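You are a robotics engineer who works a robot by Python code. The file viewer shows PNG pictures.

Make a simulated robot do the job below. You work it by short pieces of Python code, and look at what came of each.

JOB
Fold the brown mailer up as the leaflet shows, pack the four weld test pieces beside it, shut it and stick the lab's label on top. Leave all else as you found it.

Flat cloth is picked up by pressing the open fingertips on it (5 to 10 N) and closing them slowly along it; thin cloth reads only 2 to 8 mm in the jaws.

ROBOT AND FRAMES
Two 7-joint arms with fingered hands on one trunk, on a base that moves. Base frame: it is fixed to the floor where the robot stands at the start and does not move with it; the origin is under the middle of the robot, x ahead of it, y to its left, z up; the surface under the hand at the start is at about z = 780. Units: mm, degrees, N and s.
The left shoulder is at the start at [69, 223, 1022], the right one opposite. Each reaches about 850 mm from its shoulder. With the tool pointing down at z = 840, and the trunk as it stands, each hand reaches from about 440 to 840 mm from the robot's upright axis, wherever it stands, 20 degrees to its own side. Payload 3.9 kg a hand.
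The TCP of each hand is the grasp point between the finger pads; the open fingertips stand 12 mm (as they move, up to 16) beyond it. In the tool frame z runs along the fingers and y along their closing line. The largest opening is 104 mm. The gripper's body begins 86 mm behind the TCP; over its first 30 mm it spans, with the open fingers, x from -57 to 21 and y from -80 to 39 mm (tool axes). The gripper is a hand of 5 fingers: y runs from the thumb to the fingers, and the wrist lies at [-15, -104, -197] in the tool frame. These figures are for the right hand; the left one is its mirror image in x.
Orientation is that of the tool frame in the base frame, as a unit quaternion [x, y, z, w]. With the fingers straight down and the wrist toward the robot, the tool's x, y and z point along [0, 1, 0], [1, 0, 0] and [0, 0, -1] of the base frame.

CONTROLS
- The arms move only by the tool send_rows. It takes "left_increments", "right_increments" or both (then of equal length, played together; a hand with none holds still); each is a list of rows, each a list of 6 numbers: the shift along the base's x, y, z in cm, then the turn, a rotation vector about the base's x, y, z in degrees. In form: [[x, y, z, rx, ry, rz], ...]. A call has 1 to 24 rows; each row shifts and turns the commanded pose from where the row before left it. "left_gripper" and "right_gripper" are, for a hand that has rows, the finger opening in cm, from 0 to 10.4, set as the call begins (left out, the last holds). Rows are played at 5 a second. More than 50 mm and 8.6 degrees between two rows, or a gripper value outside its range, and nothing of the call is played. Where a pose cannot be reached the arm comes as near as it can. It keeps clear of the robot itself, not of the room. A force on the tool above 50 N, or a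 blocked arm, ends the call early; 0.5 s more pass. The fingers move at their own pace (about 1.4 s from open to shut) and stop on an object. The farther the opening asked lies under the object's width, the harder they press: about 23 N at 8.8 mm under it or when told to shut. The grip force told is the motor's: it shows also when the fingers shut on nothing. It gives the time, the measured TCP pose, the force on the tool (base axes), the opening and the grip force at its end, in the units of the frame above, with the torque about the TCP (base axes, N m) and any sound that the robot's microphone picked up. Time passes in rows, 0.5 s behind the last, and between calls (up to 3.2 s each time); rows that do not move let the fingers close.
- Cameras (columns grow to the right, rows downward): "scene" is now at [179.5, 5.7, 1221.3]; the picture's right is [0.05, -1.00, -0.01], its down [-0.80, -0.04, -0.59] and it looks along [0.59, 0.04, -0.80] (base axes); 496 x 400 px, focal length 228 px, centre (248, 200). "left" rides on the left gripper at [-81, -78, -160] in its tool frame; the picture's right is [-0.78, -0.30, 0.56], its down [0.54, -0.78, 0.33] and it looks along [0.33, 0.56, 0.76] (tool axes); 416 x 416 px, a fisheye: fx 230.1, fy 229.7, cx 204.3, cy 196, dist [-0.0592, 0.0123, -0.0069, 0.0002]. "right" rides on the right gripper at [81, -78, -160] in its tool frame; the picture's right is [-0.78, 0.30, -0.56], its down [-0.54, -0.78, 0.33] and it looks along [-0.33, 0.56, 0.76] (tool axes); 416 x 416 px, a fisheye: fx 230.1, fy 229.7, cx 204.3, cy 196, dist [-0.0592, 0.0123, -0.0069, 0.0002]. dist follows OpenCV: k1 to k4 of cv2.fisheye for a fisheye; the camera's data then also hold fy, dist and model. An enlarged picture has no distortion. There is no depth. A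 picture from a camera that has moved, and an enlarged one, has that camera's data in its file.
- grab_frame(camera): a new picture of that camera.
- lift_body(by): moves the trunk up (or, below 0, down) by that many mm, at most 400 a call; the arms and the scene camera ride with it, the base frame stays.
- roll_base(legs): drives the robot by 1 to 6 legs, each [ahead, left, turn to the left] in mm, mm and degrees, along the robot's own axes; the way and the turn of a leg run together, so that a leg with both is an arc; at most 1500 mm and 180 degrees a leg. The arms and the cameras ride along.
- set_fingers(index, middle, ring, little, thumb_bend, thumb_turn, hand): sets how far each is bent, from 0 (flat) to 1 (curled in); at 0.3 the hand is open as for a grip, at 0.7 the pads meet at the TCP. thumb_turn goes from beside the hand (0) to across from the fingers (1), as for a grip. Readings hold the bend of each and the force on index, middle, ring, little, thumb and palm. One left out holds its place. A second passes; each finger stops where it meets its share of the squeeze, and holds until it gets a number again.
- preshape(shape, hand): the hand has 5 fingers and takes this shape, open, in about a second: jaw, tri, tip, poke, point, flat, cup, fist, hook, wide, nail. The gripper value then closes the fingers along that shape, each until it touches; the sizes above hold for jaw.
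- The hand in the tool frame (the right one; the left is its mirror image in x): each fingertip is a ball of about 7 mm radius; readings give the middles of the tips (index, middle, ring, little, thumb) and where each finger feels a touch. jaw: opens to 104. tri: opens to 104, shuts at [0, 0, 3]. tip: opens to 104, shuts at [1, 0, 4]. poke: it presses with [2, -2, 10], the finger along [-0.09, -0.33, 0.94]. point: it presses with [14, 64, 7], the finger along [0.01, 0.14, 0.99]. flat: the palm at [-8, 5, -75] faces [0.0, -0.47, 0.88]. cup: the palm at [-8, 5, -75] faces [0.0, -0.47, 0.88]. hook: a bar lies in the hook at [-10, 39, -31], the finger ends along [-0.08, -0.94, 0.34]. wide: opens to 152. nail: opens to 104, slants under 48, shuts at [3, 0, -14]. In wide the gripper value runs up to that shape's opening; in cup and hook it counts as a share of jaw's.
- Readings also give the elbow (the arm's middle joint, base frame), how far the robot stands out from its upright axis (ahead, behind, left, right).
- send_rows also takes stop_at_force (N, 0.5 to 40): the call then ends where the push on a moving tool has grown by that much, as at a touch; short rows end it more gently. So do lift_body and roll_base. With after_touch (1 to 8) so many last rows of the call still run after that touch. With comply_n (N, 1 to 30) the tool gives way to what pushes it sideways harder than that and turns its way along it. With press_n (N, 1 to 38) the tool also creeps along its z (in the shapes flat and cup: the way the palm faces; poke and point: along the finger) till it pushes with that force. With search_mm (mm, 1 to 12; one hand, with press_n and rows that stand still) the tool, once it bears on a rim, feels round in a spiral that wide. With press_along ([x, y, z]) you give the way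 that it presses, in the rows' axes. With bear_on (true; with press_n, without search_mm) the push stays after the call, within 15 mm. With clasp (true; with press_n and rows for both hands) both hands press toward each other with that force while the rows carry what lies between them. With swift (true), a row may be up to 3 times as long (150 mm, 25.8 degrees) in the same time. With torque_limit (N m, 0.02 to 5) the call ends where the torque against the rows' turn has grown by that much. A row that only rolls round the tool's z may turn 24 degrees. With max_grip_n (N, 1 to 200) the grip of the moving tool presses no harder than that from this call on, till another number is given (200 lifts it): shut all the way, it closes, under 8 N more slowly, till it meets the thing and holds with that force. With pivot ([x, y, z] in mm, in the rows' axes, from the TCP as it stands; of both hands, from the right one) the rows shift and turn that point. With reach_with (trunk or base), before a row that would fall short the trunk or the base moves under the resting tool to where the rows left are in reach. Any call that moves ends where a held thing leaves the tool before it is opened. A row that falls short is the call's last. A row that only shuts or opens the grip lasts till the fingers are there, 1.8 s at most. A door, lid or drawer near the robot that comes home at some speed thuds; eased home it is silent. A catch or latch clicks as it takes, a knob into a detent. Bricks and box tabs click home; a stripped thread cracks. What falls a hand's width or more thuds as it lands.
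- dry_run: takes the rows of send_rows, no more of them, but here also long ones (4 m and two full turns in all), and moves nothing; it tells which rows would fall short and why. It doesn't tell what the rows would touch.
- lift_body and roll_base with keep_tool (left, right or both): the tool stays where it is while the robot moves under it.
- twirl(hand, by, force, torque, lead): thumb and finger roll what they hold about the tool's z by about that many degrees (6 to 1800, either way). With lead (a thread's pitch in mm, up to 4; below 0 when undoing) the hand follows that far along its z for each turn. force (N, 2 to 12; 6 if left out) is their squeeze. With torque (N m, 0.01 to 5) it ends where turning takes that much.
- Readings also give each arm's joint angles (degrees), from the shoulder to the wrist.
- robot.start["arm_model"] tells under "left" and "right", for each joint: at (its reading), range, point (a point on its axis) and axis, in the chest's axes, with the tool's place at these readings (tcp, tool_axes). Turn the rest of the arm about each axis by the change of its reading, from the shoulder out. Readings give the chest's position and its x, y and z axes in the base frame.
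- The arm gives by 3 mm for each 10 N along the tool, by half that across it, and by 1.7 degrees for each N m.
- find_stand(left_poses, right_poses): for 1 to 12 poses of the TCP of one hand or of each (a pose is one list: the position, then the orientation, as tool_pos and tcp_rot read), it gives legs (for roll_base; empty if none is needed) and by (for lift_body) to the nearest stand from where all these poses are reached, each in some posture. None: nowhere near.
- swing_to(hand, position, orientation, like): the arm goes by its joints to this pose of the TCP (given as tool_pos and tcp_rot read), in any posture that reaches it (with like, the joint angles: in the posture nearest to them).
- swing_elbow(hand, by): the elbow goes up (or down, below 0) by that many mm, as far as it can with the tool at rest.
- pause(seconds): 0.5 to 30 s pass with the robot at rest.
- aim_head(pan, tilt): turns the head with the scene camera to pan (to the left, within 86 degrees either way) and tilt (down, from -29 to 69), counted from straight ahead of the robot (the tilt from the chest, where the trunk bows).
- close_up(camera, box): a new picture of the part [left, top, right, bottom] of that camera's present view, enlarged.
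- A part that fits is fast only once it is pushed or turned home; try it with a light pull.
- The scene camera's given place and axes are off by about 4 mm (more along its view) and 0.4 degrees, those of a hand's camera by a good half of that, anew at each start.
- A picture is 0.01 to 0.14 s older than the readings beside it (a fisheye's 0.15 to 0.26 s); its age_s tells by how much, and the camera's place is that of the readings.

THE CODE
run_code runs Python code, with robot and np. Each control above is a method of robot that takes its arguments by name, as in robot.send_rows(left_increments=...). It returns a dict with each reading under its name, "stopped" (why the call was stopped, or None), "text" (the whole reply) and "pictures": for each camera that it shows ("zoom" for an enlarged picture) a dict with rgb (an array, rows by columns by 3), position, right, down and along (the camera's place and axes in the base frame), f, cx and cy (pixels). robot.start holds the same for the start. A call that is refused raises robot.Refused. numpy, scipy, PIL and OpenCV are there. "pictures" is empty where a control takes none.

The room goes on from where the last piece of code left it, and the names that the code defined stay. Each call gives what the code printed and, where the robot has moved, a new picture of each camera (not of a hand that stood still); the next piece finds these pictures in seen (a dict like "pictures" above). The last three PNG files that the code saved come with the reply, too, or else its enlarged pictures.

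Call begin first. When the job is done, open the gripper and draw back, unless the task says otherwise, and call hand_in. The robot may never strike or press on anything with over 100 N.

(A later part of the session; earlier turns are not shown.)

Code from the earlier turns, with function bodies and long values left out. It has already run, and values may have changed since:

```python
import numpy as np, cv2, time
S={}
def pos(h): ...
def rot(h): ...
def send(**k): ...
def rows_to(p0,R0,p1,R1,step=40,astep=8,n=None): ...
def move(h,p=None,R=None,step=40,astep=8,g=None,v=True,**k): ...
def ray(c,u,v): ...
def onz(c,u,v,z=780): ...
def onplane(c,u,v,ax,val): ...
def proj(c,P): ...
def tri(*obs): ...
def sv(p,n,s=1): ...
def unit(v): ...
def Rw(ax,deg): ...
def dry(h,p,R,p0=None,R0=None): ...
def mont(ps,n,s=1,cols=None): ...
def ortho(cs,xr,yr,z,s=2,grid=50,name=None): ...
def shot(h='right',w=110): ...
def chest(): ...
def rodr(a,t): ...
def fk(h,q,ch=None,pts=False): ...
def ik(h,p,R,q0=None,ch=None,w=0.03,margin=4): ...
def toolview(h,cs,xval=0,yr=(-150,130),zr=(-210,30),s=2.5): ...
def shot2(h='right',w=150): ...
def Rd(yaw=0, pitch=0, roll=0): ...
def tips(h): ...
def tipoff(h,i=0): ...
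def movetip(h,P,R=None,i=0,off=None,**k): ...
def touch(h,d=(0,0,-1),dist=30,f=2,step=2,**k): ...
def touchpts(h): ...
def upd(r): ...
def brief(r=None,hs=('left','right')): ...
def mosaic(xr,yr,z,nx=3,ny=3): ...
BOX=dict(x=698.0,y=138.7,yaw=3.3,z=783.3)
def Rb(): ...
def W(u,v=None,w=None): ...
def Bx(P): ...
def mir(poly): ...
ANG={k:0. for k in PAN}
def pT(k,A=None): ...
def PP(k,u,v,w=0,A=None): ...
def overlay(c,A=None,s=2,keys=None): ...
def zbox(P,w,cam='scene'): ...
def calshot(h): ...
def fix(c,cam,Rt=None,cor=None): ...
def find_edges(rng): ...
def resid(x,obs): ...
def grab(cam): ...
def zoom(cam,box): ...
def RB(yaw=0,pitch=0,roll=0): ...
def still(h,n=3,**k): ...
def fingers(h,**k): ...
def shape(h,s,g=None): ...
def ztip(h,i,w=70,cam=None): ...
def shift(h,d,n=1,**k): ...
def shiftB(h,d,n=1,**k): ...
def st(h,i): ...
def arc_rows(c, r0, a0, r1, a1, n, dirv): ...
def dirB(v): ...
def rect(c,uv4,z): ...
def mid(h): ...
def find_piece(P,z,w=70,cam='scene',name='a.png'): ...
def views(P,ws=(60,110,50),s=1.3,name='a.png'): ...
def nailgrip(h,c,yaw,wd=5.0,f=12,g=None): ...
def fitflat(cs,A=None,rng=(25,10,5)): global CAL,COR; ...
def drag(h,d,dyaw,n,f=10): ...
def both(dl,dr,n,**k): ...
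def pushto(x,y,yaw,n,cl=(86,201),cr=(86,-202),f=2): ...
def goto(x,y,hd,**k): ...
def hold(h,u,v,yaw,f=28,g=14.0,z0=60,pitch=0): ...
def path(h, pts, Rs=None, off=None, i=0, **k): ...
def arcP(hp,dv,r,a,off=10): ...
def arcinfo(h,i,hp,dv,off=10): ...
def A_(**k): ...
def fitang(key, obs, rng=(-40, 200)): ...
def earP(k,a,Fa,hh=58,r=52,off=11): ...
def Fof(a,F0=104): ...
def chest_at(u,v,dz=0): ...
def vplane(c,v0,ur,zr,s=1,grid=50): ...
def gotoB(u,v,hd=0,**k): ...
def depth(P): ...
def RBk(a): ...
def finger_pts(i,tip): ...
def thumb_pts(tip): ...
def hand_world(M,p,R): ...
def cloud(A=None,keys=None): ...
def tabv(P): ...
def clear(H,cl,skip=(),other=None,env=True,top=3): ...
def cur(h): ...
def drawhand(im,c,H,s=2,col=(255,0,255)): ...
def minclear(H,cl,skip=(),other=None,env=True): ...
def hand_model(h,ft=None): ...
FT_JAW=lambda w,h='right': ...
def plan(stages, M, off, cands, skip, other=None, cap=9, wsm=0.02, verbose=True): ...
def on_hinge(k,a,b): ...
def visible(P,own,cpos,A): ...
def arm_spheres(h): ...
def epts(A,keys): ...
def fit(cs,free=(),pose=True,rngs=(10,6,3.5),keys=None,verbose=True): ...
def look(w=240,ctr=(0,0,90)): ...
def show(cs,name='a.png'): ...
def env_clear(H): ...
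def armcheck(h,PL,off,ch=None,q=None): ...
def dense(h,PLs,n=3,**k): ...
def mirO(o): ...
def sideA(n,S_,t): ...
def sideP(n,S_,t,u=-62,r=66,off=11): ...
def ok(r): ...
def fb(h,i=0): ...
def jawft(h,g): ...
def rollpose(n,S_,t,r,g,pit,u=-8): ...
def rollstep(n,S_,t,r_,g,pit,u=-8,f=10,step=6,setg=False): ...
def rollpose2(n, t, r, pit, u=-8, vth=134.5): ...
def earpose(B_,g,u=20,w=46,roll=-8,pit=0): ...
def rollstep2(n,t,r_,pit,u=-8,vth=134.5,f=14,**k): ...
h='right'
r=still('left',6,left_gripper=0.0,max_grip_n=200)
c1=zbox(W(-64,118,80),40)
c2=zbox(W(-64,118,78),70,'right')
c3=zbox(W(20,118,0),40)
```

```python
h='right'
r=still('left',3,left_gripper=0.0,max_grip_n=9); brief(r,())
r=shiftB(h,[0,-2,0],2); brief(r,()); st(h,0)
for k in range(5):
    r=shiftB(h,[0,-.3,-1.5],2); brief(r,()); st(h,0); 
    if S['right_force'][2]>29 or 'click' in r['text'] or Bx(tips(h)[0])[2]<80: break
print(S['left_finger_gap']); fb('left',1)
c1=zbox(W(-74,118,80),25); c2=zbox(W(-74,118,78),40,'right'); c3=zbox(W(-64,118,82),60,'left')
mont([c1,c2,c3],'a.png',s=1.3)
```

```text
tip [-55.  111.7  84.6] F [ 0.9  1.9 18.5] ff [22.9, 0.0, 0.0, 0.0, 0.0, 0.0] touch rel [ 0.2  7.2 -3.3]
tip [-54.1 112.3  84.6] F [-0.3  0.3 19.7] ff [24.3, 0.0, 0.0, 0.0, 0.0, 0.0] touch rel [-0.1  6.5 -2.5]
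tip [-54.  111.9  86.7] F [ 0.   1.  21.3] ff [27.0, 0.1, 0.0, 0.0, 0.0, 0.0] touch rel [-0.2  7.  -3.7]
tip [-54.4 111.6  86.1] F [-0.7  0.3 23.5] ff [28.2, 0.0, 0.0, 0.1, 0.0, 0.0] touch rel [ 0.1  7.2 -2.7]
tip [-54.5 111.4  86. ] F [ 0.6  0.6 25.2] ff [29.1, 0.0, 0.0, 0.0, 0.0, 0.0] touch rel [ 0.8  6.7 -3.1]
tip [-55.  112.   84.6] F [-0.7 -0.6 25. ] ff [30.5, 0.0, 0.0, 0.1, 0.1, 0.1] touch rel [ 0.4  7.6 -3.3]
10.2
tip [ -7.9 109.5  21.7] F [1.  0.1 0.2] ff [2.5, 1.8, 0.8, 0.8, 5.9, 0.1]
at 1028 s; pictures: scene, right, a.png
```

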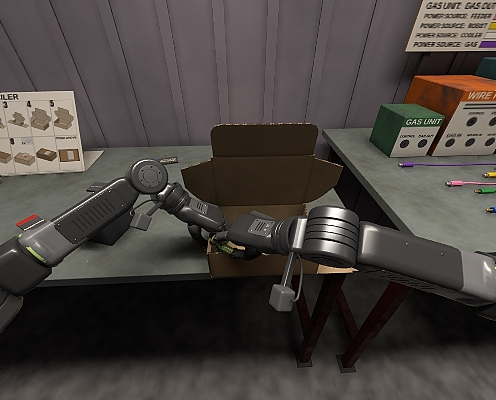

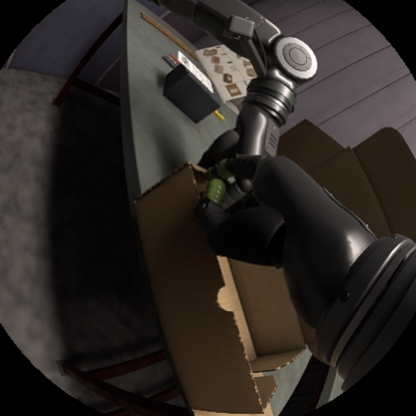

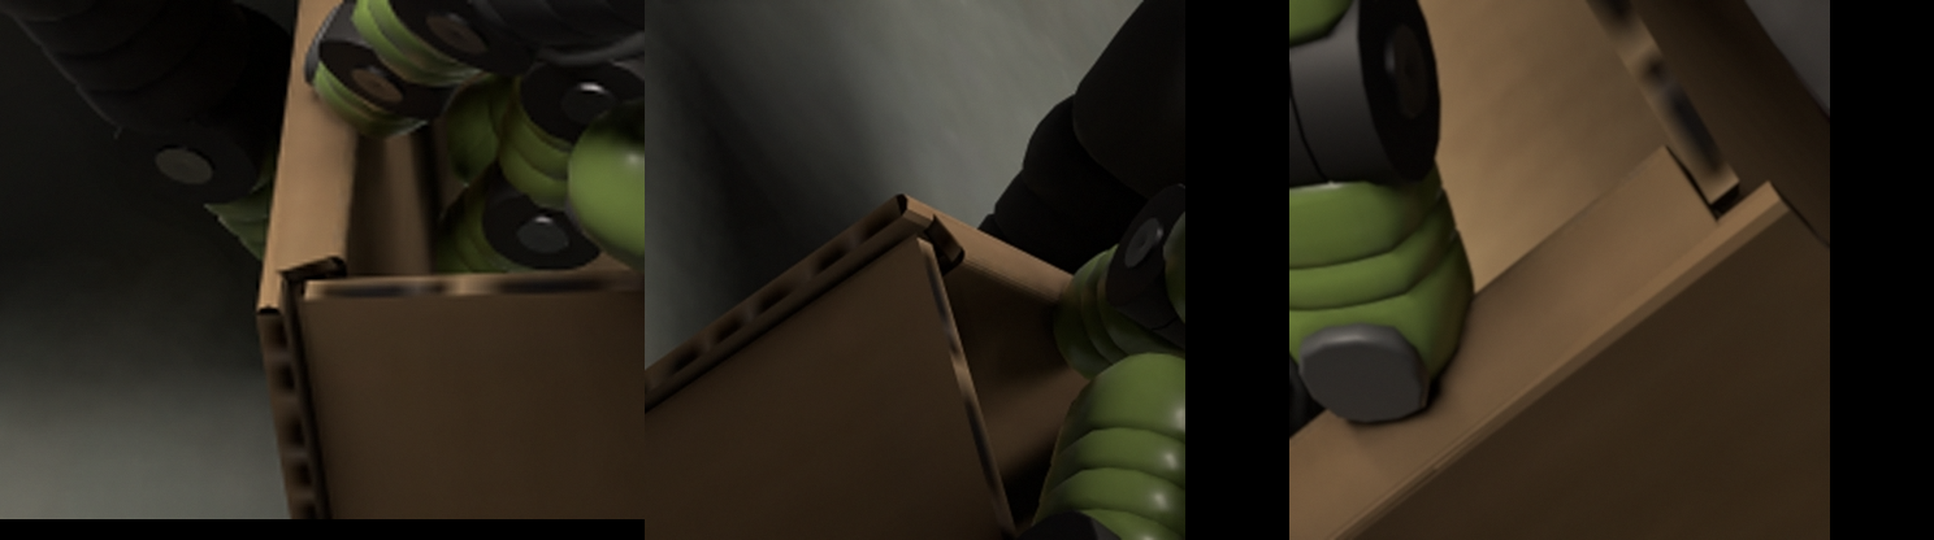

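```python
h='left'
r=still('left',4,left_gripper=0.0,max_grip_n=200); brief(r,()); print(S['left_finger_gap'])
for dv in (1.5,1.5,1.5,-3,-3,-1.5,3):
    r=shiftB(h,[0,dv,0],2); brief(r,()); print(dv,S['left_finger_gap'],[None if t is None else round(Bx(t)[1],1) for t in touchpts('left')],end=' '); fb(h,1)
    if 'click' in r['text']: break
st('right',0)
```

```text
9.7
1.5 9.7 [np.float64(115.9), np.float64(115.8), np.float64(116.6), np.float64(116.1), np.float64(125.6)] tip [ -7.5 111.6  21.5] F [2.7 0.3 0.2] ff [9.7, 5.2, 2.8, 1.8, 18.7, 0.1]
1.5 9.7 [np.float64(115.9), np.float64(117.1), np.float64(118.3), np.float64(118.0), np.float64(126.4)] tip [ -9.  113.2  22.8] F [ 3.  -2.3  0.4] ff [11.3, 5.3, 2.1, 1.0, 17.4, 0.0]
1.5 9.8 [np.float64(116.8), np.float64(117.9), np.float64(118.7), np.float64(119.6), np.float64(126.5)] tip [ -8.3 112.5  22.7] F [ 1.8 -4.4  0. ] ff [11.7, 5.8, 1.8, 1.2, 17.3, 0.0]
-3 9.8 [np.float64(117.2), np.float64(117.2), np.float64(118.4), np.float64(119.2), np.float64(127.0)] tip [ -8.  112.1  22.6] F [-2.7  3.  -0.3] ff [9.4, 4.7, 1.5, 0.9, 19.6, 0.0]
-3 9.6 [np.float64(116.1), np.float64(117.8), np.float64(118.0), np.float64(119.5), np.float64(125.5)] tip [ -7.4 111.7  24.6] F [-3.1  5.3  0.4] ff [8.7, 4.6, 1.3, 0.5, 21.4, 0.1]
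-1.5 9.5 [np.float64(115.5), np.float64(116.2), np.float64(116.5), np.float64(117.0), np.float64(125.0)] tip [ -8.  112.3  24.8] F [-1.5  8.1  0.7] ff [8.0, 4.3, 1.7, 0.7, 22.1, 0.0]
3 9.5 [np.float64(115.1), np.float64(114.8), np.float64(115.6), np.float64(117.1), np.float64(124.6)] tip [ -8.5 109.6  21.8] F [-2.3  4.1  0. ] ff [8.4, 5.1, 2.3, 1.1, 20.7, 0.0]
tip [-55.  112.1  85.1] F [-0.2  0.4 26.7] ff [32.7, 0.1, 0.0, 0.0, 0.1, 0.0] touch rel [ 0.2  7.1 -3.2]
at 1035 s; pictures: scene
```

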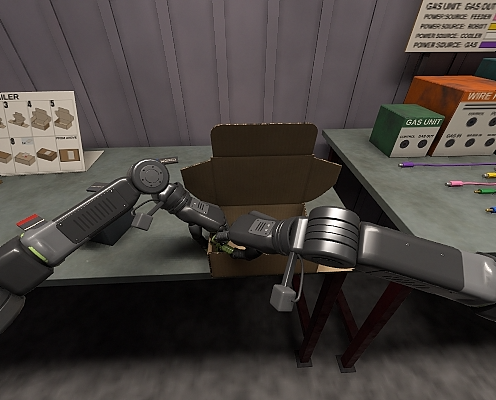

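```python
h='right'
r=shiftB(h,[0,0,45],9); brief(r,())
ok(movetip(h,W(-30,0,125),RB(80,20,-5),v=False)); ok(movetip(h,W(-12,-10,75),RB(84,28,0),v=False,step=15)); print(clear(cur(h),cloud(),other=cur('left')))
fit(look(),['B','L','F'])
c1=zbox(W(-42,117,3),40,'right'); c2=zbox(W(42,117,3),40,'right'); c3=zbox(W(0,117,30),120,'right'); print(Bx(c1['position']))
mont([c1,c2,c3],'a.png',s=1.5)
```

```text
[('l2-EBr', 3.2), ('l3-EBr', 3.7), ('r2-EBr', 5.2)]
n 240 med 0.98 {'x': 488.7, 'y': 39.7, 'yaw': 9.5, 'z': 783.3} {'B': 99.7, 'L': -6.2, 'F': 90.4}
[-107.424502   -203.09224228  152.10201006]
at 1041 s; pictures: scene, right, a.png
```

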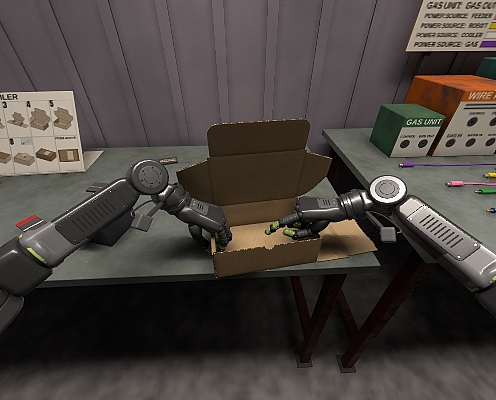

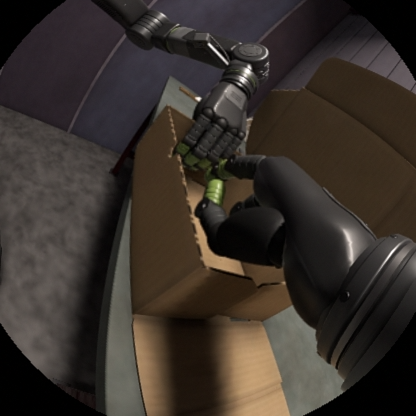

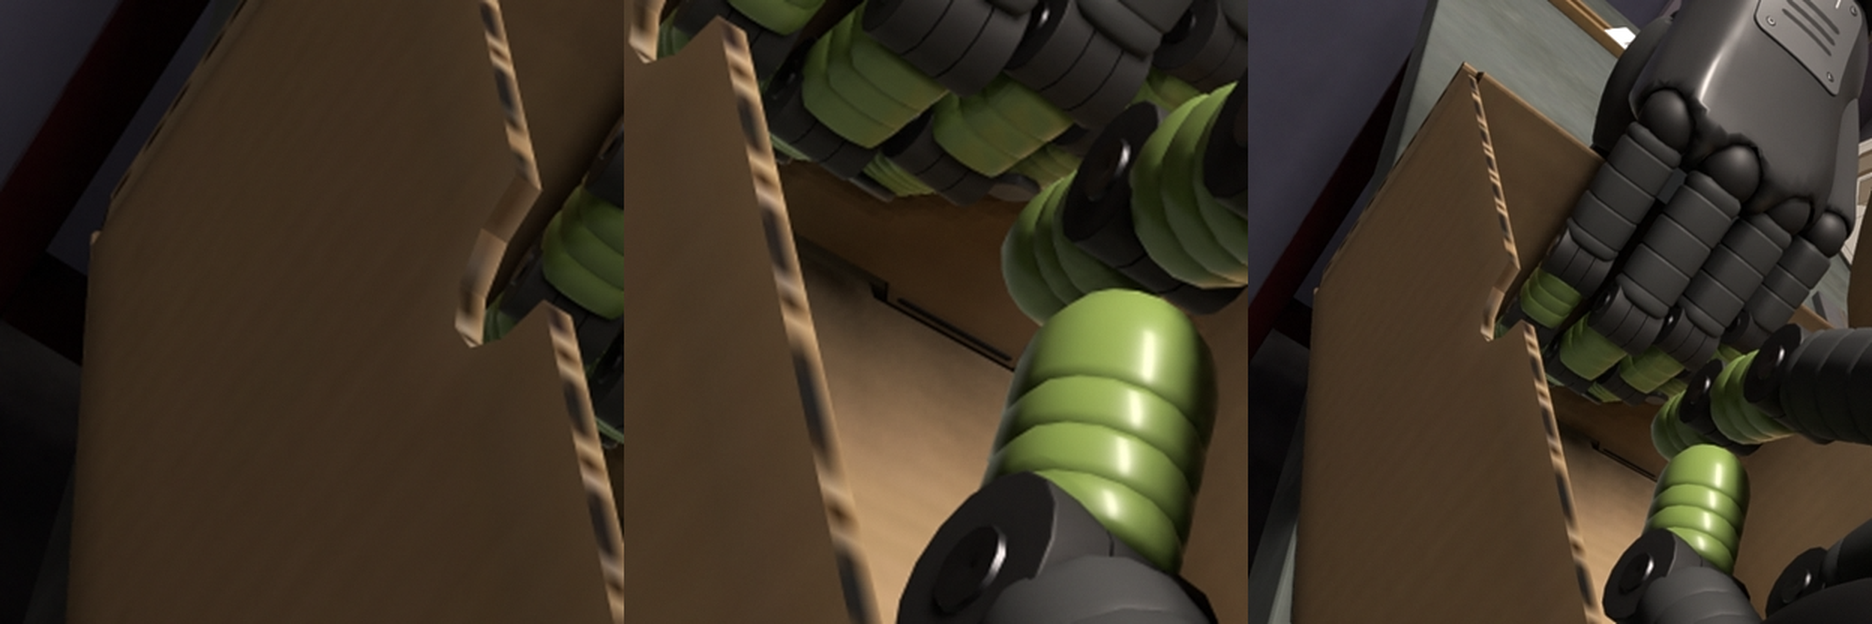

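```python
brief(None); print(S['left_ft_torque'])
ok(shiftB('right',[0,-10,45],3)); brief(None)
ANG.update(B=89,L=10,F=91.5); BOX.update(x=497,y=32,yaw=13)
cs=look(); fit(cs,[],rngs=(25,15,8)); fit(cs,['B','L','F','EBr','EFr']); show(cs)
```

```text
left pos [453.2 152.3 808. ] tip [449.3 136.9 804.7] F [0.8, -0.6, 0.2] gap 10.0 ff [11.7, 6.3, 1.1, 0.1, 19.0, 0.0] J [85, 31, -64, 79, 101, -76, -49] touch [array([448.4, 140.3, 805.5]), array([464.5, 145.7, 806. ]), array([479.4, 149.1, 809. ]), None, array([453.2, 151. , 806.2])]
right pos [491.7 -35.7 829.4] tip [476.4  19.8 858.7] F [-0.1, 0.1, 0.2] gap 0.1 ff [0.0, 0.1, 0.0, 0.0, 0.1, 0.0] J [75, 40, -56, 78, 122, -65, -64] touch None
[0.01, 0.03, 0.05]
left pos [453.2 152.2 808. ] tip [449.3 136.8 804.7] F [-0.4, 1.0, 1.9] gap 10.1 ff [11.6, 6.3, 1.0, 0.0, 19.1, 0.0] J [85, 31, -64, 79, 101, -76, -49] touch [array([448.2, 140.2, 805.8]), array([464.8, 145.2, 806.3]), array([480.3, 149.4, 809.4]), None, array([453.1, 151.1, 806.2])]
right pos [494.6 -45.9 875.9] tip [479.3   9.6 905.2] F [0.0, -0.7, 0.1] gap 0.1 ff [0.1, 0.0, 0.0, 0.0, 0.0, 0.0] J [80, 42, -56, 78, 124, -68, -60] touch None
n 415 med 1.24 {'x': 506.6, 'y': 36.9, 'yaw': 17.6, 'z': 783.3} {}
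n 413 med 0.49 {'x': 508.1, 'y': 38.1, 'yaw': 17.3, 'z': 783.3} {'B': 90.3, 'L': 9.2, 'F': 90.9, 'EBr': 96.4, 'EFr': 95.4}
at 1042 s; pictures: scene, right, a.png
```

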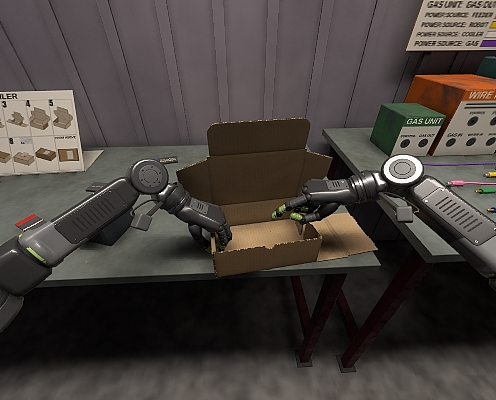

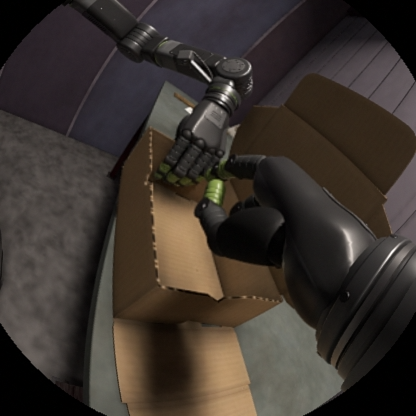

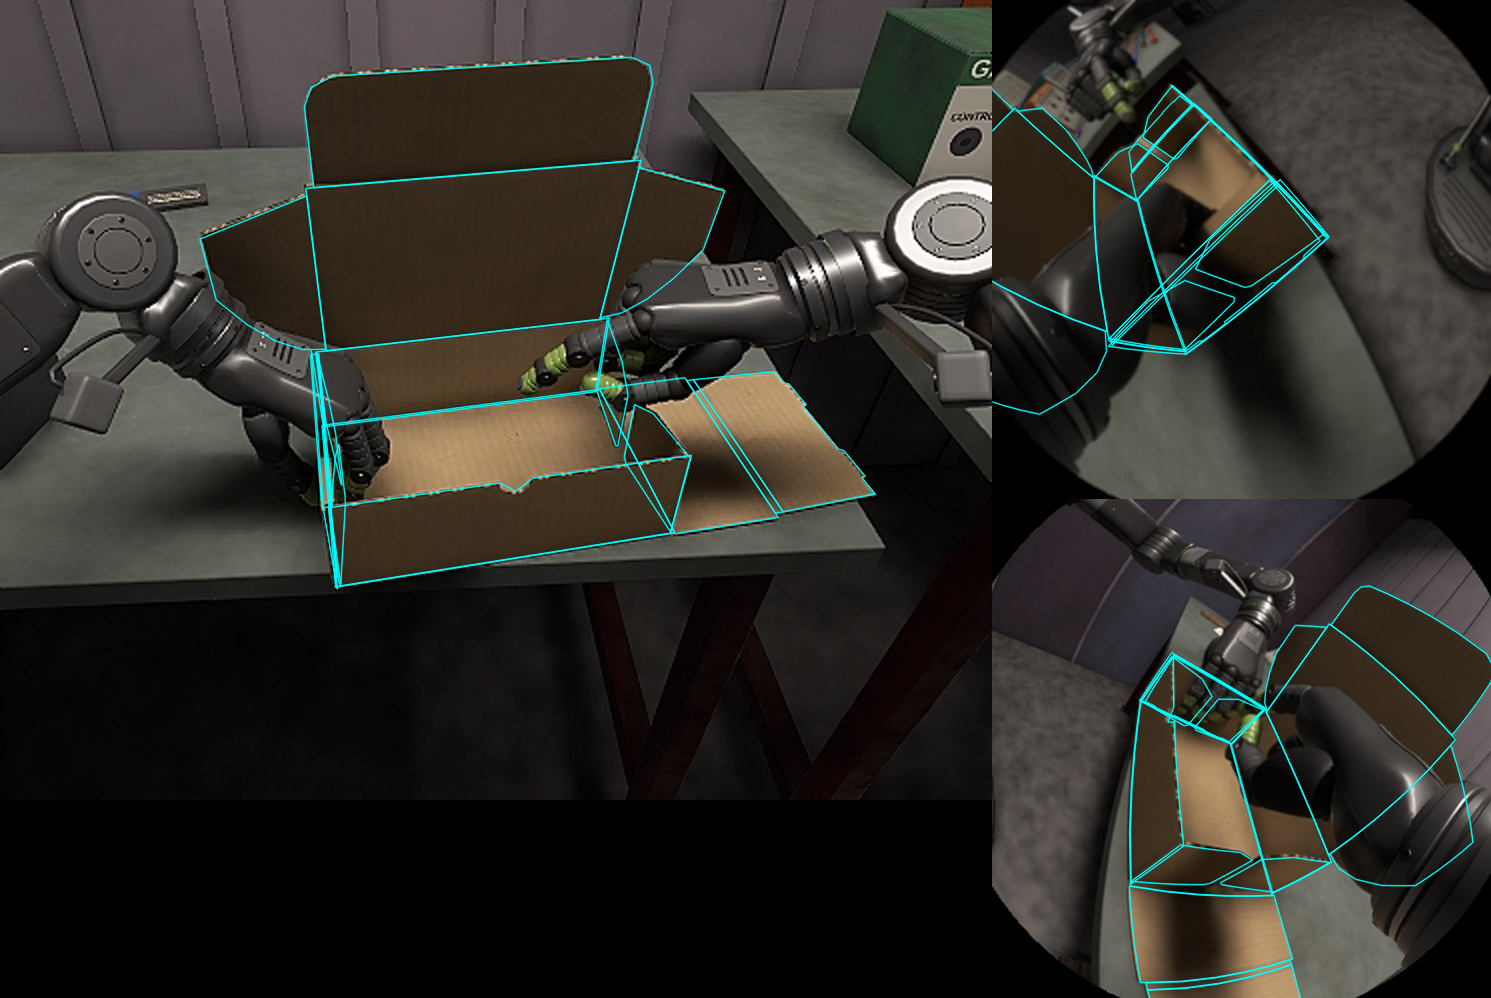

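```python
h='right'
ok(move(h,W(15,-95,105),RB(85,-5,-8),v=False)); shape(h,'jaw',4.0); print(clear(cur(h),cloud(),other=cur('left')))
a1=zbox(W(-42,117,3),36,'right'); a2=zbox(W(42,117,3),36,'right'); a3=zbox(W(0,117,30),110,'right'); print(Bx(a1['position']))
r=still('left',5,left_gripper=3.0); brief(r,('left',))
c1=zbox(W(-42,117,3),36,'right'); c2=zbox(W(42,117,3),36,'right'); c3=zbox(W(0,117,30),110,'right')
mont([a1,a2,a3,c1,c2,c3],'a.png',s=1.4,cols=3)
```

```text
[('palm-L', -1.4), ('l1-L', 1.1), ('l2-L', 2.3)]
[ -94.30785143 -145.10127509  253.05885751]
left pos [452.  153.3 807.7] tip [448.6 129.  804.1] F [0.1, 0.2, 0.5] gap 29.2 ff [0.2, 0.0, 0.0, 0.0, 0.0, 0.0] J [85, 32, -64, 79, 101, -76, -49] touch None
at 1050 s; pictures: scene, right, left, a.png
```

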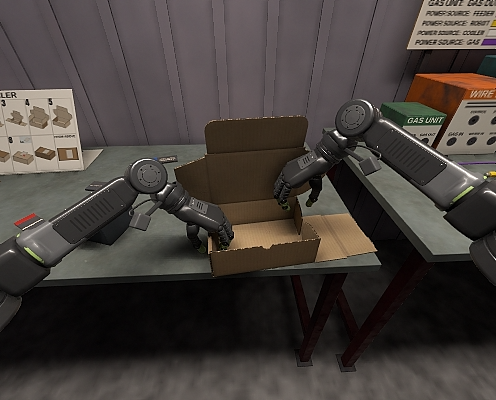

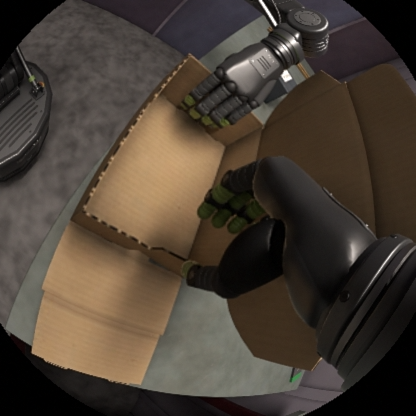

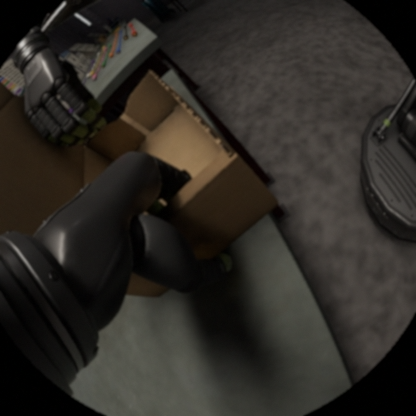

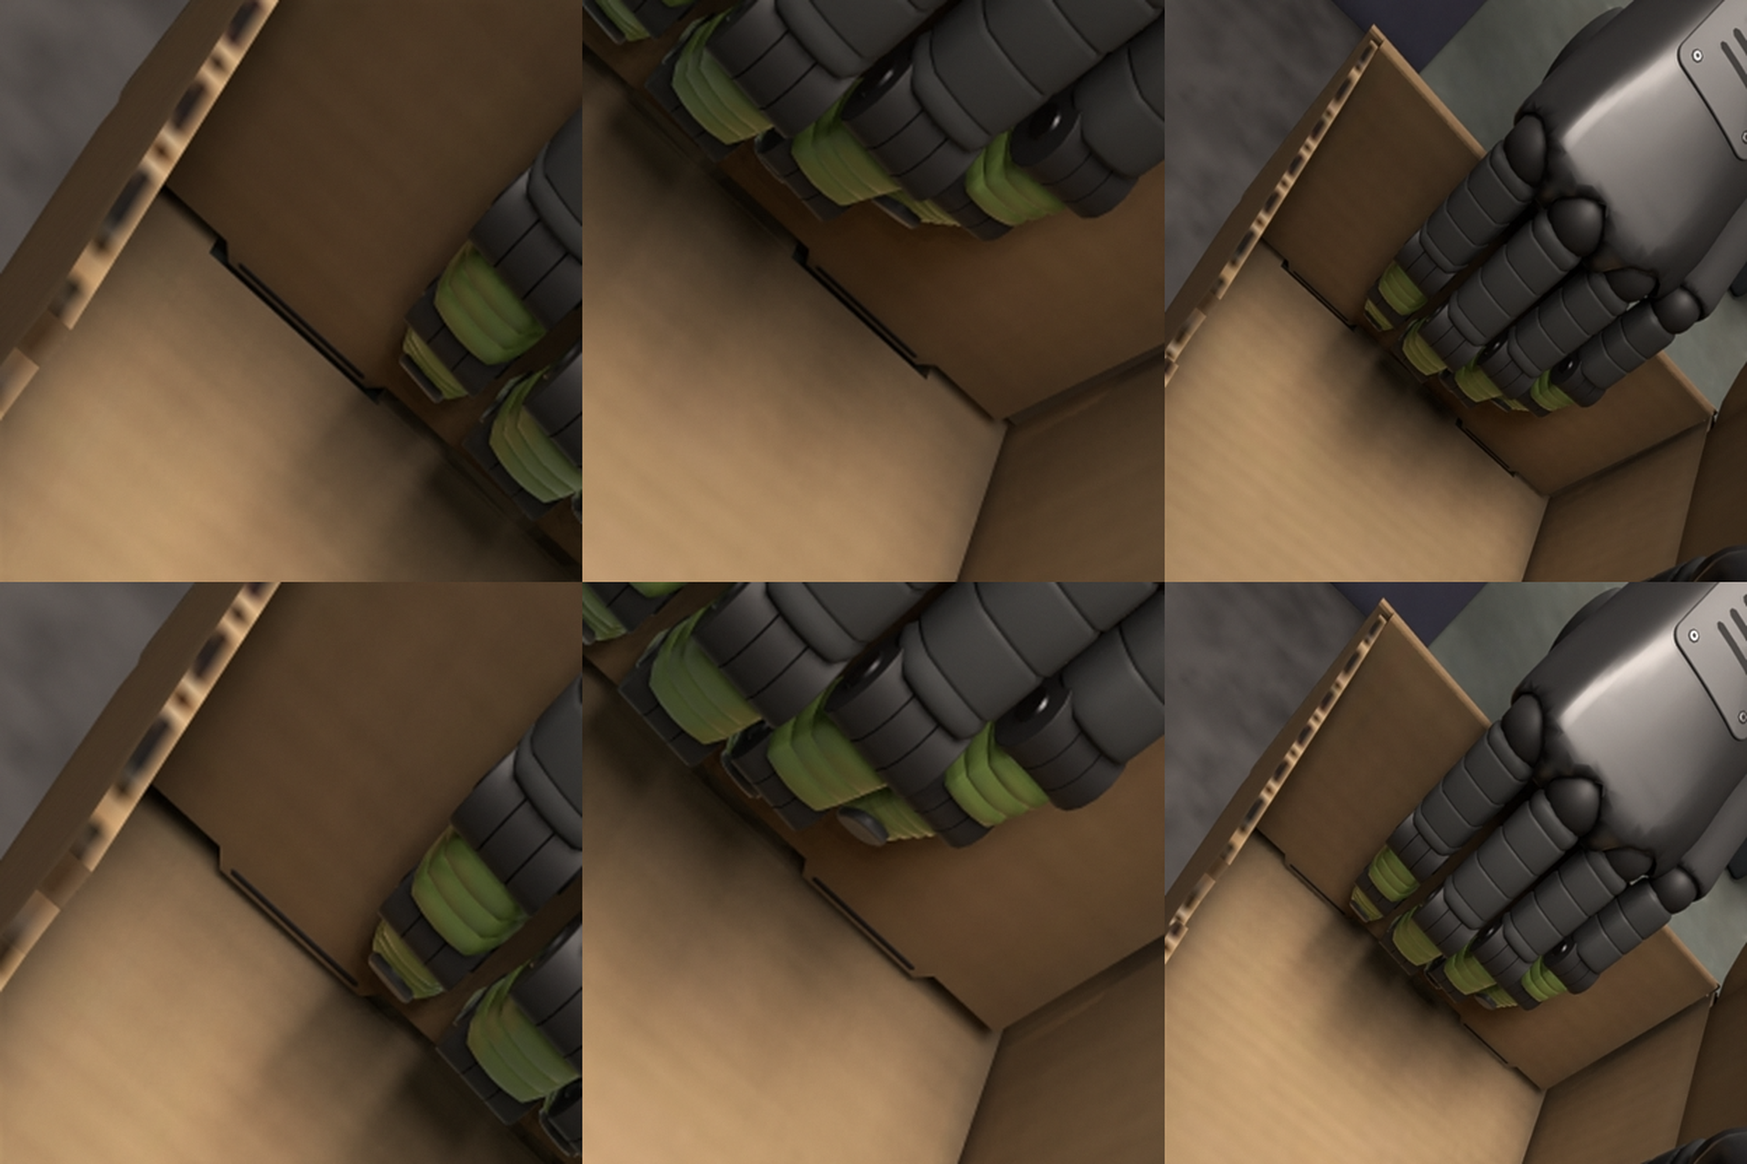

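```python
h='right'
ok(shiftB(h,[-55,0,25],3)); shape(h,'fist'); ft=np.array(S['right_fingertips']); print(ft, S['right_bend'])
for i in range(4): print(np.array(finger_pts(i,ft[i])).round())
print(np.array(thumb_pts(ft[4])).round())
cs=look(); fit(cs,['B','L','F'])
c1=zbox(pos(h)+[0,0,40],90); c2=zbox(pos(h)+[0,0,40],110,'left'); mont([c1,c2],'a.png',s=1.5)
```

```text
[[  6.4  -7.4 -52.3]
 [-10.4  -7.7 -52. ]
 [-24.8 -10.2 -57. ]
 [-37.5 -10.1 -61.1]
 [ 20.4  20.1 -19.3]] [0.97, 0.97, 0.96, 0.96, 0.89, 0.66]
[[  8.  33. -80.]
 [  7.  21. -35.]
 [  7.  -5. -38.]
 [  6.  -7. -52.]]
[[-11.  37. -79.]
 [-11.  25. -34.]
 [-11.  -3. -36.]
 [-10.  -8. -52.]]
[[-29.  33. -77.]
 [-28.  17. -35.]
 [-26.  -9. -41.]
 [-25. -10. -57.]]
[[-45.  26. -76.]
 [-42.  13. -41.]
 [-40.  -9. -46.]
 [-38. -10. -61.]]
[[  0. -25. -98.]
 [ 14. -19. -53.]
 [ 20.   0. -26.]
 [ 20.  20. -19.]]
n 430 med 0.65 {'x': 505.7, 'y': 43.3, 'yaw': 16.2, 'z': 783.3} {'B': 89.6, 'L': 8.8, 'F': 91.0}
at 1053 s; pictures: scene, right, a.png
```

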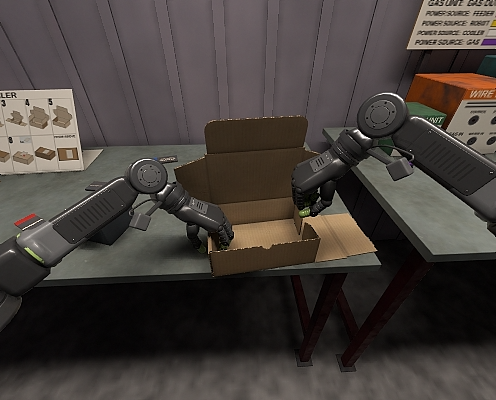

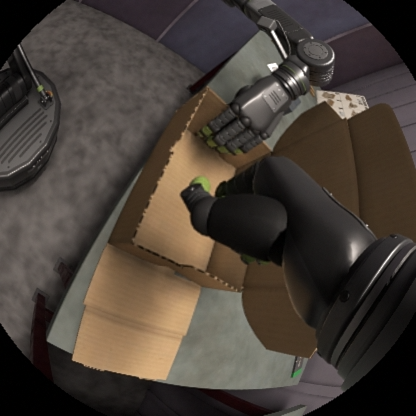

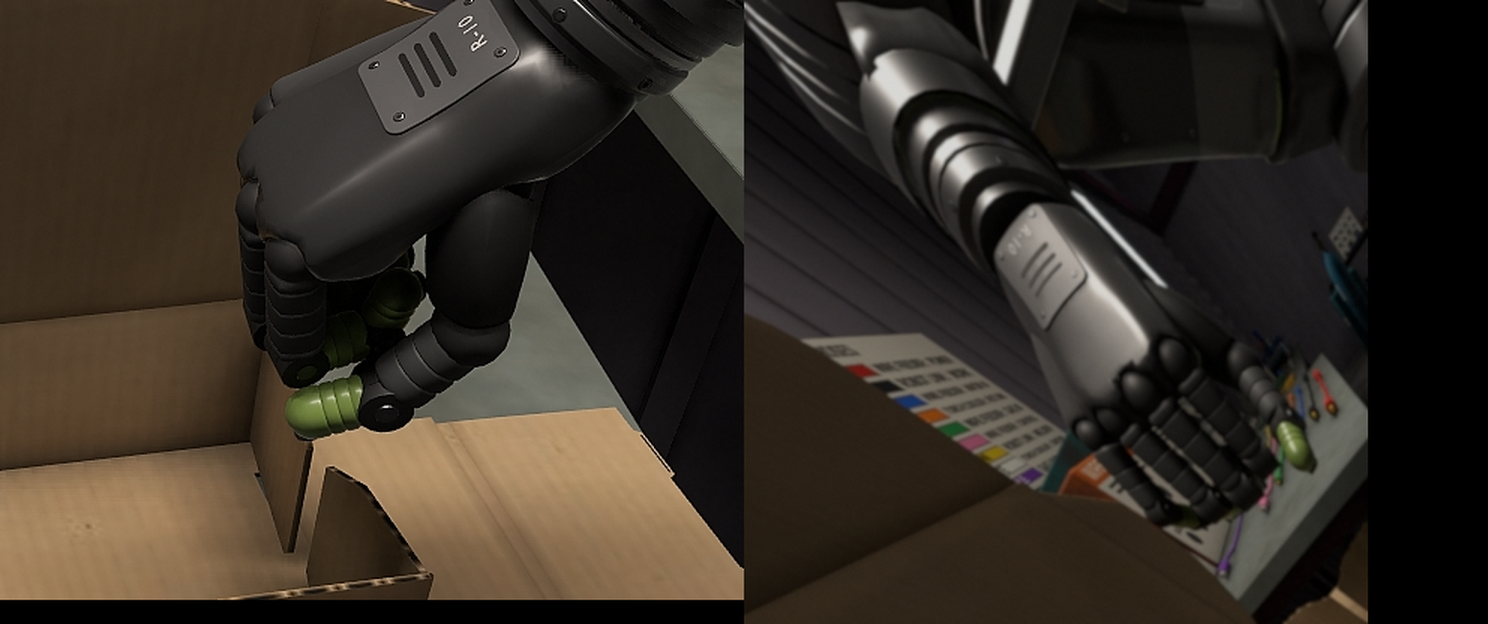

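```python
h='left'
ok(move(h,W(6,119,27),RB(-92,2),step=8,v=False)); fb(h,1)
r=still(h,6,left_gripper=0.0,max_grip_n=200); brief(r,(h,))
r=send(left_increments=[[0,0,0,0,0,-1.5]]*5); brief(r,(h,))
shape('right','jaw',9.0); fingers('right',index=.97,middle=.97,ring=.97,little=.97); fingers('right',index=.97,middle=.97,ring=.97,little=.97)
ft=np.array(S['right_fingertips']); print(ft)
BOX.update(yaw=9,x=493,y=43); cs=look(); fit(cs,[],rngs=(25,15,8)); fit(cs,['B','L','F']); show(cs)
```

```text
tip [17.8 95.3 23.5] F [ 0.5 -0.3  0.9] ff [0.2, 0.2, 0.0, 0.0, 0.0, 0.0]
left pos [479.1 159.4 810.5] tip [477.4 147.4 807.7] F [-0.5, 0.1, -0.8] gap 9.9 ff [10.4, 4.5, 1.9, 0.3, 17.0, 0.0] J [86, 30, -64, 75, 99, -74, -44] touch [array([475.5, 150.8, 807.6]), array([491.8, 156.1, 807.2]), array([506.4, 161. , 812. ]), None, array([477.4, 161.5, 808.9])]
left pos [479.2 159.3 811.4] tip [473.8 146.  808.6] F [-0.2, 0.7, -0.6] gap 9.9 ff [12.7, 3.9, 0.8, 0.0, 17.3, 0.1] J [87, 28, -63, 71, 101, -78, -52] touch [array([474.2, 149.9, 809.1]), array([489.5, 155.5, 809.6]), array([505.8, 159.3, 813.1]), None, array([478. , 161.6, 809.9])]
[[  3.9 -17.9 -23.2]
 [ -9.3 -15.9 -42.6]
 [-23.4 -21.5 -40.2]
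 [-34.2  -9.5 -19.1]
 [ -0.8 -52.5   3.2]]
n 427 med 1.08 {'x': 504.6, 'y': 40.2, 'yaw': 14.6, 'z': 783.3} {}
n 428 med 0.68 {'x': 504.3, 'y': 39.7, 'yaw': 14.7, 'z': 783.3} {'B': 90.5, 'L': 6.9, 'F': 91.3}
at 1062 s; pictures: scene, right, left, a.png
```

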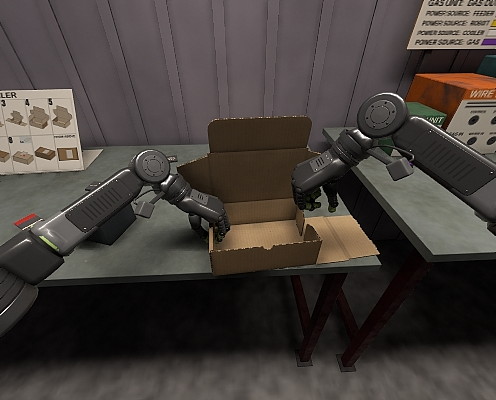

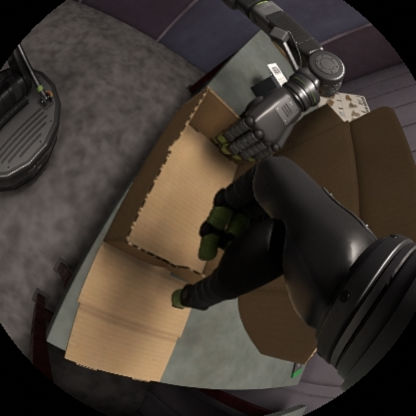

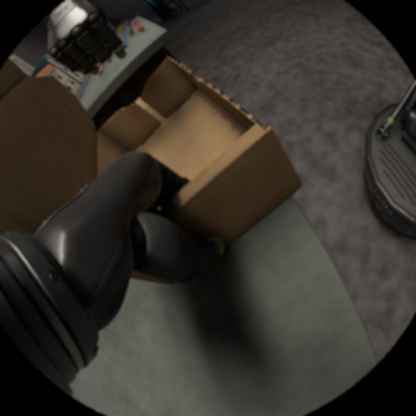

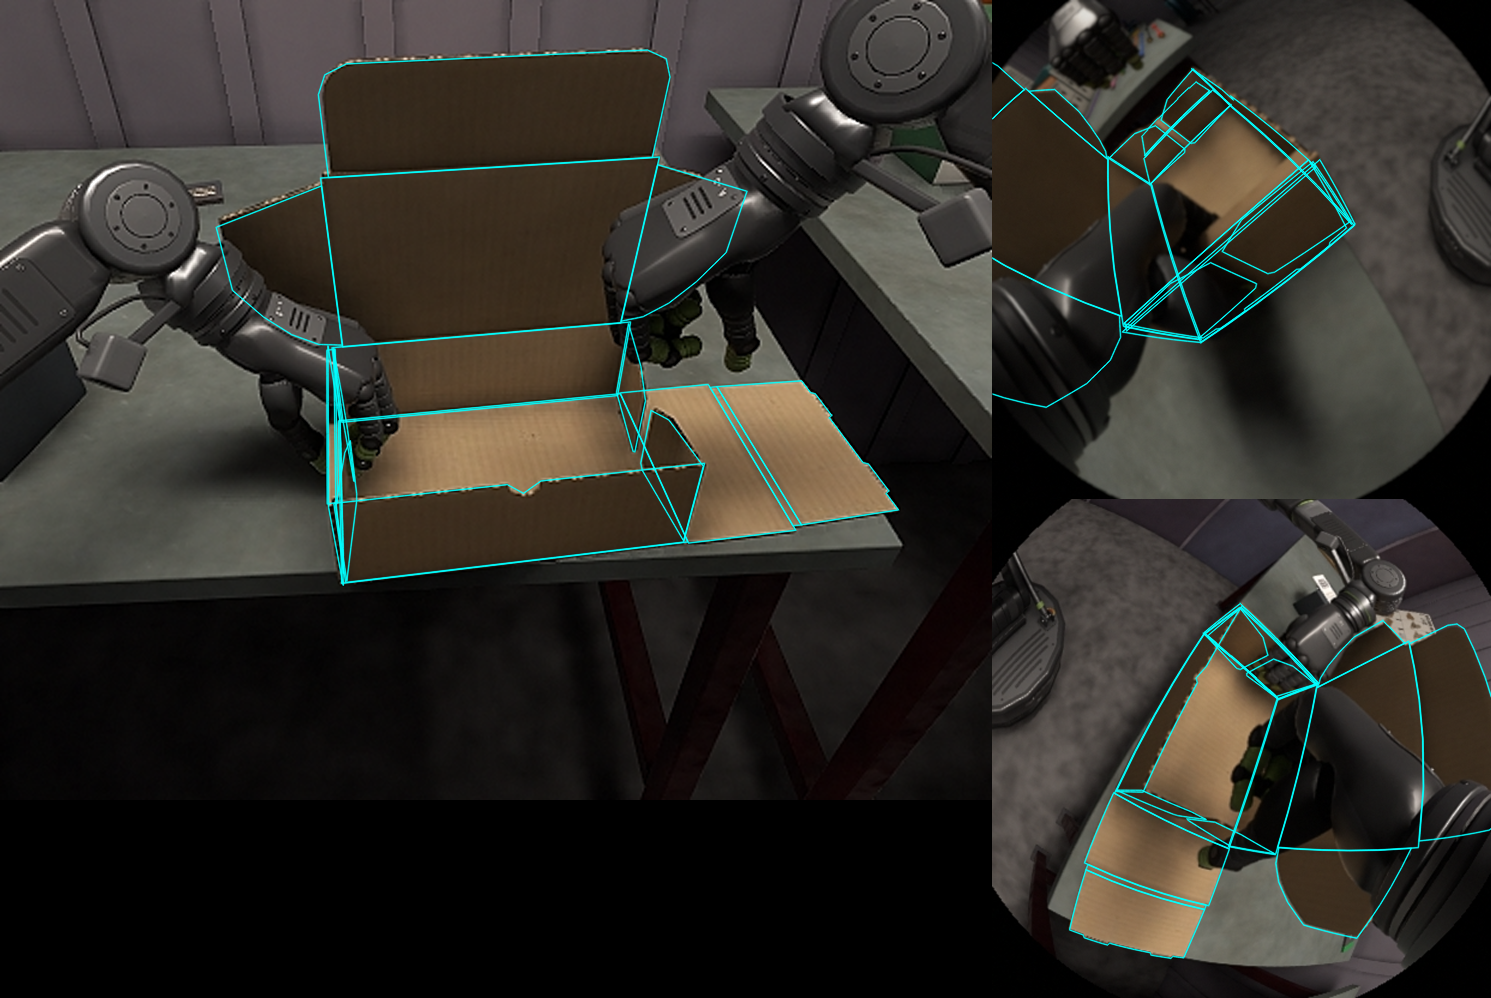

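```python
send(left_increments=[[0,0,0,0,0,1.5]]*2)
for _ in range(2): fingers('right',index=.97,middle=.97,ring=.97,little=.97)
ft=np.array(S['right_fingertips']); print(ft)
fit(look(),['B','L','F'])
M=hand_model('right',ft); oth=cur('left'); cl=cloud(); res=[]
P_=finger_pts(0,ft[0]); offK=(np.array(P_[1])+np.array(P_[2]))/2; print(offK)
for yaw in (45,60,75,90):
  for pit in (15,22,30):
    for roll in (-25,-15,-5):
      for u in (-62,-54):
        R=RB(yaw,pit,roll); p=W(u,114.5,90)-R.apply(offK); H=hand_world(M,p,R); q,e=ik('right',p,R)
        c=clear(H,cl,skip=(2,12,1,11,22),other=oth,top=3); res.append((c[0][1],yaw,pit,roll,u,c,e,q.round()))
for x in sorted(res,key=lambda x:-x[0]+x[6]*5)[:14]: print(x)
```

```text
[[  5.  -11.  -52.5]
 [-10.  -10.5 -54.1]
 [-24.  -12.8 -58.2]
 [-32.9 -17.1 -54.6]
 [ -0.8 -52.5   3.2]]
n 433 med 0.56 {'x': 505.3, 'y': 40.7, 'yaw': 14.4, 'z': 783.3} {'B': 89.0, 'L': 8.9, 'F': 90.6}
[  6.5          5.56854132 -36.61948923]
(-2.6, 45, 15, -5, -62, [('t3-F', -2.6), ('t2-F', -1.6), ('l1-o_palm', 0.4)], 0.0, array([ 74.,  19., -58., 106.,  46., -69.,  19.]))
(-3.6, 90, 15, -25, -62, [('l2-o_palm', -3.6), ('i3-Il', 9.5), ('m3-Il', 12.5)], 0.0, array([ 84.,  23., -68.,  92.,  89., -50., -49.]))
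(-3.7, 75, 30, -25, -62, [('l1-o_palm', -3.7), ('t1-F', 3.4), ('t2-F', 6.1)], 0.0, array([ 74.,  27., -63.,  99.,  80., -38., -40.]))
(-4.0, 90, 22, -25, -62, [('l2-o_palm', -4.0), ('i3-Il', 8.7), ('m3-Il', 11.4)], 0.0, array([ 80.,  24., -65.,  91.,  97., -48., -59.]))
(-4.1, 75, 22, -25, -62, [('l1-o_palm', -4.1), ('t1-F', 4.2), ('t2-F', 6.1)], 0.0, array([ 77.,  25., -63., 101.,  70., -46., -30.]))
(-4.3, 90, 15, -15, -62, [('l1-o_palm', -4.3), ('i3-Il', 9.4), ('r1-Rl', 9.5)], 0.0, array([ 86.,  21., -68.,  87.,  98., -56., -49.]))
(-4.3, 90, 30, -25, -62, [('l2-o_palm', -4.3), ('i3-Il', 7.6), ('m3-Il', 10.0)], 0.0, array([ 75.,  23., -60.,  88., 105., -49., -70.]))
(-4.4, 60, 22, -25, -62, [('t2-F', -4.4), ('l1-o_palm', -2.6), ('t1-F', -1.1)], 0.0, array([ 69.,  21., -57., 108.,  44., -57.,  -8.]))
(-4.4, 75, 15, -25, -62, [('l1-o_palm', -4.4), ('t2-F', 6.0), ('t1-F', 6.8)], 0.0, array([ 80.,  23., -65., 101.,  65., -53., -23.]))
(-4.5, 90, 22, -15, -62, [('l1-o_palm', -4.5), ('i3-Il', 8.6), ('m3-Il', 9.6)], 0.0, array([ 82.,  22., -65.,  86., 103., -54., -56.]))
(-5.0, 60, 15, -25, -62, [('t2-F', -5.0), ('l1-o_palm', -3.3), ('t3-F', 1.7)], 0.0, array([ 75.,  20., -61., 107.,  44., -63.,  -3.]))
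(-5.1, 90, 30, -15, -62, [('l1-o_palm', -5.1), ('i3-Il', 7.5), ('m3-Il', 8.2)], 0.0, array([ 77.,  21., -60.,  84., 109., -53., -65.]))
(-6.0, 60, 30, -25, -62, [('t1-F', -6.0), ('t2-F', -4.0), ('l1-o_palm', -1.7)], 0.0, array([ 63.,  21., -52., 108.,  46., -49., -16.]))
(-6.2, 60, 22, -15, -62, [('t2-F', -6.2), ('l1-o_palm', -5.8), ('t1-F', -2.3)], 0.0, array([ 72.,  22., -58., 105.,  54., -55.,  -5.]))
at 1066 s; pictures: scene, right, 1381_zoom.png
```

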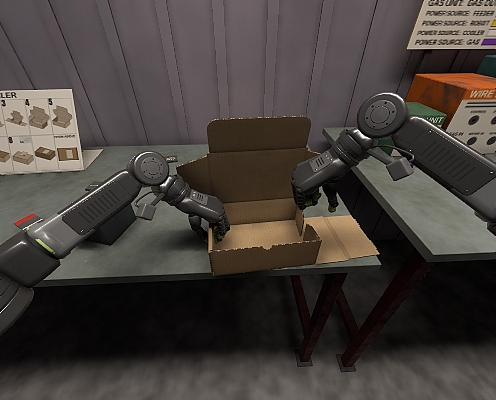

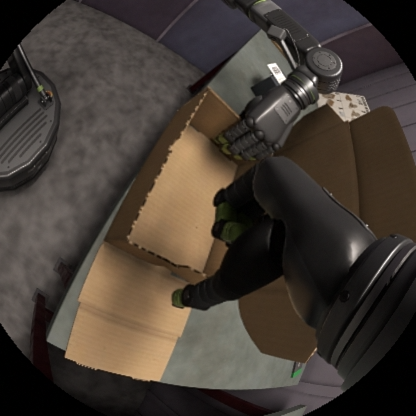

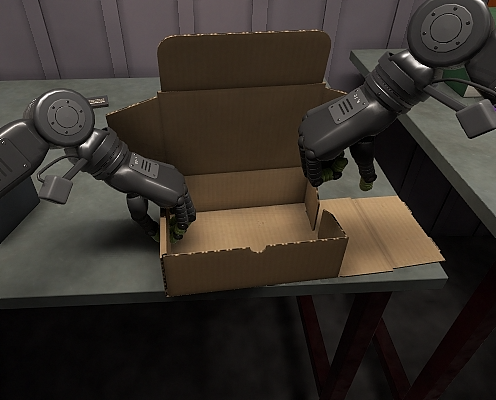

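```python
h='left'
r=shiftB(h,[20,0,0],8); fb(h,1)
BOX.update(x=BOX['x']+10,yaw=11); cs=look(); fit(cs,[],rngs=(25,15,8)); fit(cs,['B','L','F'])
still(h,4,left_gripper=2.4)
ok(move(h,W(20,120,26),RB(-90,2),step=5,v=False)); fb(h,1)
r=still(h,6,left_gripper=0.0,max_grip_n=10); brief(r,(h,))
cs=look(); fit(cs,[],rngs=(15,8)); fit(cs,['B','L','F']); show(cs); print(depth(W(-62,115,0)))
M=hand_model('right',ft); oth=cur('left'); cl=cloud(); res=[]
for yaw in (75,82,90):
  for pit in (18,):
    for roll in (-20,-12,-5):
      for u in (-62,-56):
        R=RB(yaw,pit,roll); p=W(u,114.5,90)-R.apply(offK); H=hand_world(M,p,R); q,e=ik('right',p,R)
        c=clear(H,cl,skip=(2,12,1,11,22),other=oth,top=3); res.append((c[0][1],yaw,pit,roll,u,c,e,q.round()))
for x in sorted(res,key=lambda x:-x[0]+x[6]*5)[:8]: print(x)
```

```text
tip [ 34.  111.3  25.2] F [ 0.3 -0.3 -0.8] ff [10.5, 3.7, 2.5, 0.0, 16.7, 0.0]
n 416 med 1.12 {'x': 524.9, 'y': 47.1, 'yaw': 14.9, 'z': 783.3} {}
n 417 med 0.7 {'x': 524.9, 'y': 46.7, 'yaw': 14.9, 'z': 783.3} {'B': 89.3, 'L': 8.6, 'F': 91.3}
tip [ 28.3 100.   21.8] F [-0.3  0.4  0.8] ff [0.1, 0.0, 0.0, 0.1, 0.1, 0.1]
left pos [512.  166.2 808.6] tip [506.1 158.8 805.3] F [0.2, -0.6, 0.0] gap 9.1 ff [6.5, 0.1, 0.0, 0.5, 6.8, 0.0] J [88, 26, -65, 64, 100, -75, -50] touch [array([506.4, 162.7, 804.4]), None, None, array([553.7, 175.7, 820.7]), array([509. , 173.1, 806.9])]
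n 417 med 1.07 {'x': 526.4, 'y': 50.4, 'yaw': 14.7, 'z': 783.3} {}
n 414 med 0.54 {'x': 526.1, 'y': 50.0, 'yaw': 14.7, 'z': 783.3} {'B': 87.9, 'L': 9.2, 'F': 90.9}
30.091757301788313
(9.1, 90, 18, -20, -62, [('i3-Il', 9.1), ('l2-o_palm', 9.8), ('m3-Il', 11.1)], 0.0, array([ 84.,  19., -67.,  82.,  98., -53., -57.]))
(8.8, 82, 18, -20, -62, [('l1-o_palm', 8.8), ('t1-F', 8.9), ('i3-Il', 9.2)], 0.0, array([ 84.,  22., -68.,  88.,  88., -48., -43.]))
(8.0, 90, 18, -12, -62, [('l1-o_palm', 8.0), ('r1-Rl', 8.3), ('i3-Il', 9.0)], 0.0, array([ 85.,  17., -66.,  78., 103., -58., -56.]))
(6.7, 82, 18, -12, -62, [('l1-o_palm', 6.7), ('r1-Rl', 8.0), ('t1-F', 8.7)], 0.0, array([ 85.,  20., -68.,  84.,  96., -52., -43.]))
(5.0, 75, 18, -20, -62, [('t1-F', 5.0), ('t2-F', 5.1), ('l1-o_palm', 8.3)], 0.0, array([ 82.,  22., -67.,  93.,  76., -48., -30.]))
(4.3, 90, 18, -5, -62, [('r1-Rl', 4.3), ('l1-o_palm', 4.7), ('m3-Il', 8.6)], 0.0, array([ 86.,  16., -66.,  73., 107., -62., -54.]))
(4.0, 90, 18, -20, -56, [('l2-o_palm', 4.0), ('i3-Il', 9.1), ('m3-Il', 11.1)], 0.0, array([ 84.,  19., -66.,  81.,  99., -54., -58.]))
(3.8, 75, 18, -12, -62, [('t2-F', 3.8), ('t1-F', 4.6), ('l1-o_palm', 6.2)], 0.0, array([ 84.,  22., -68.,  89.,  86., -49., -30.]))
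at 1073 s; pictures: scene, left, a.png
```

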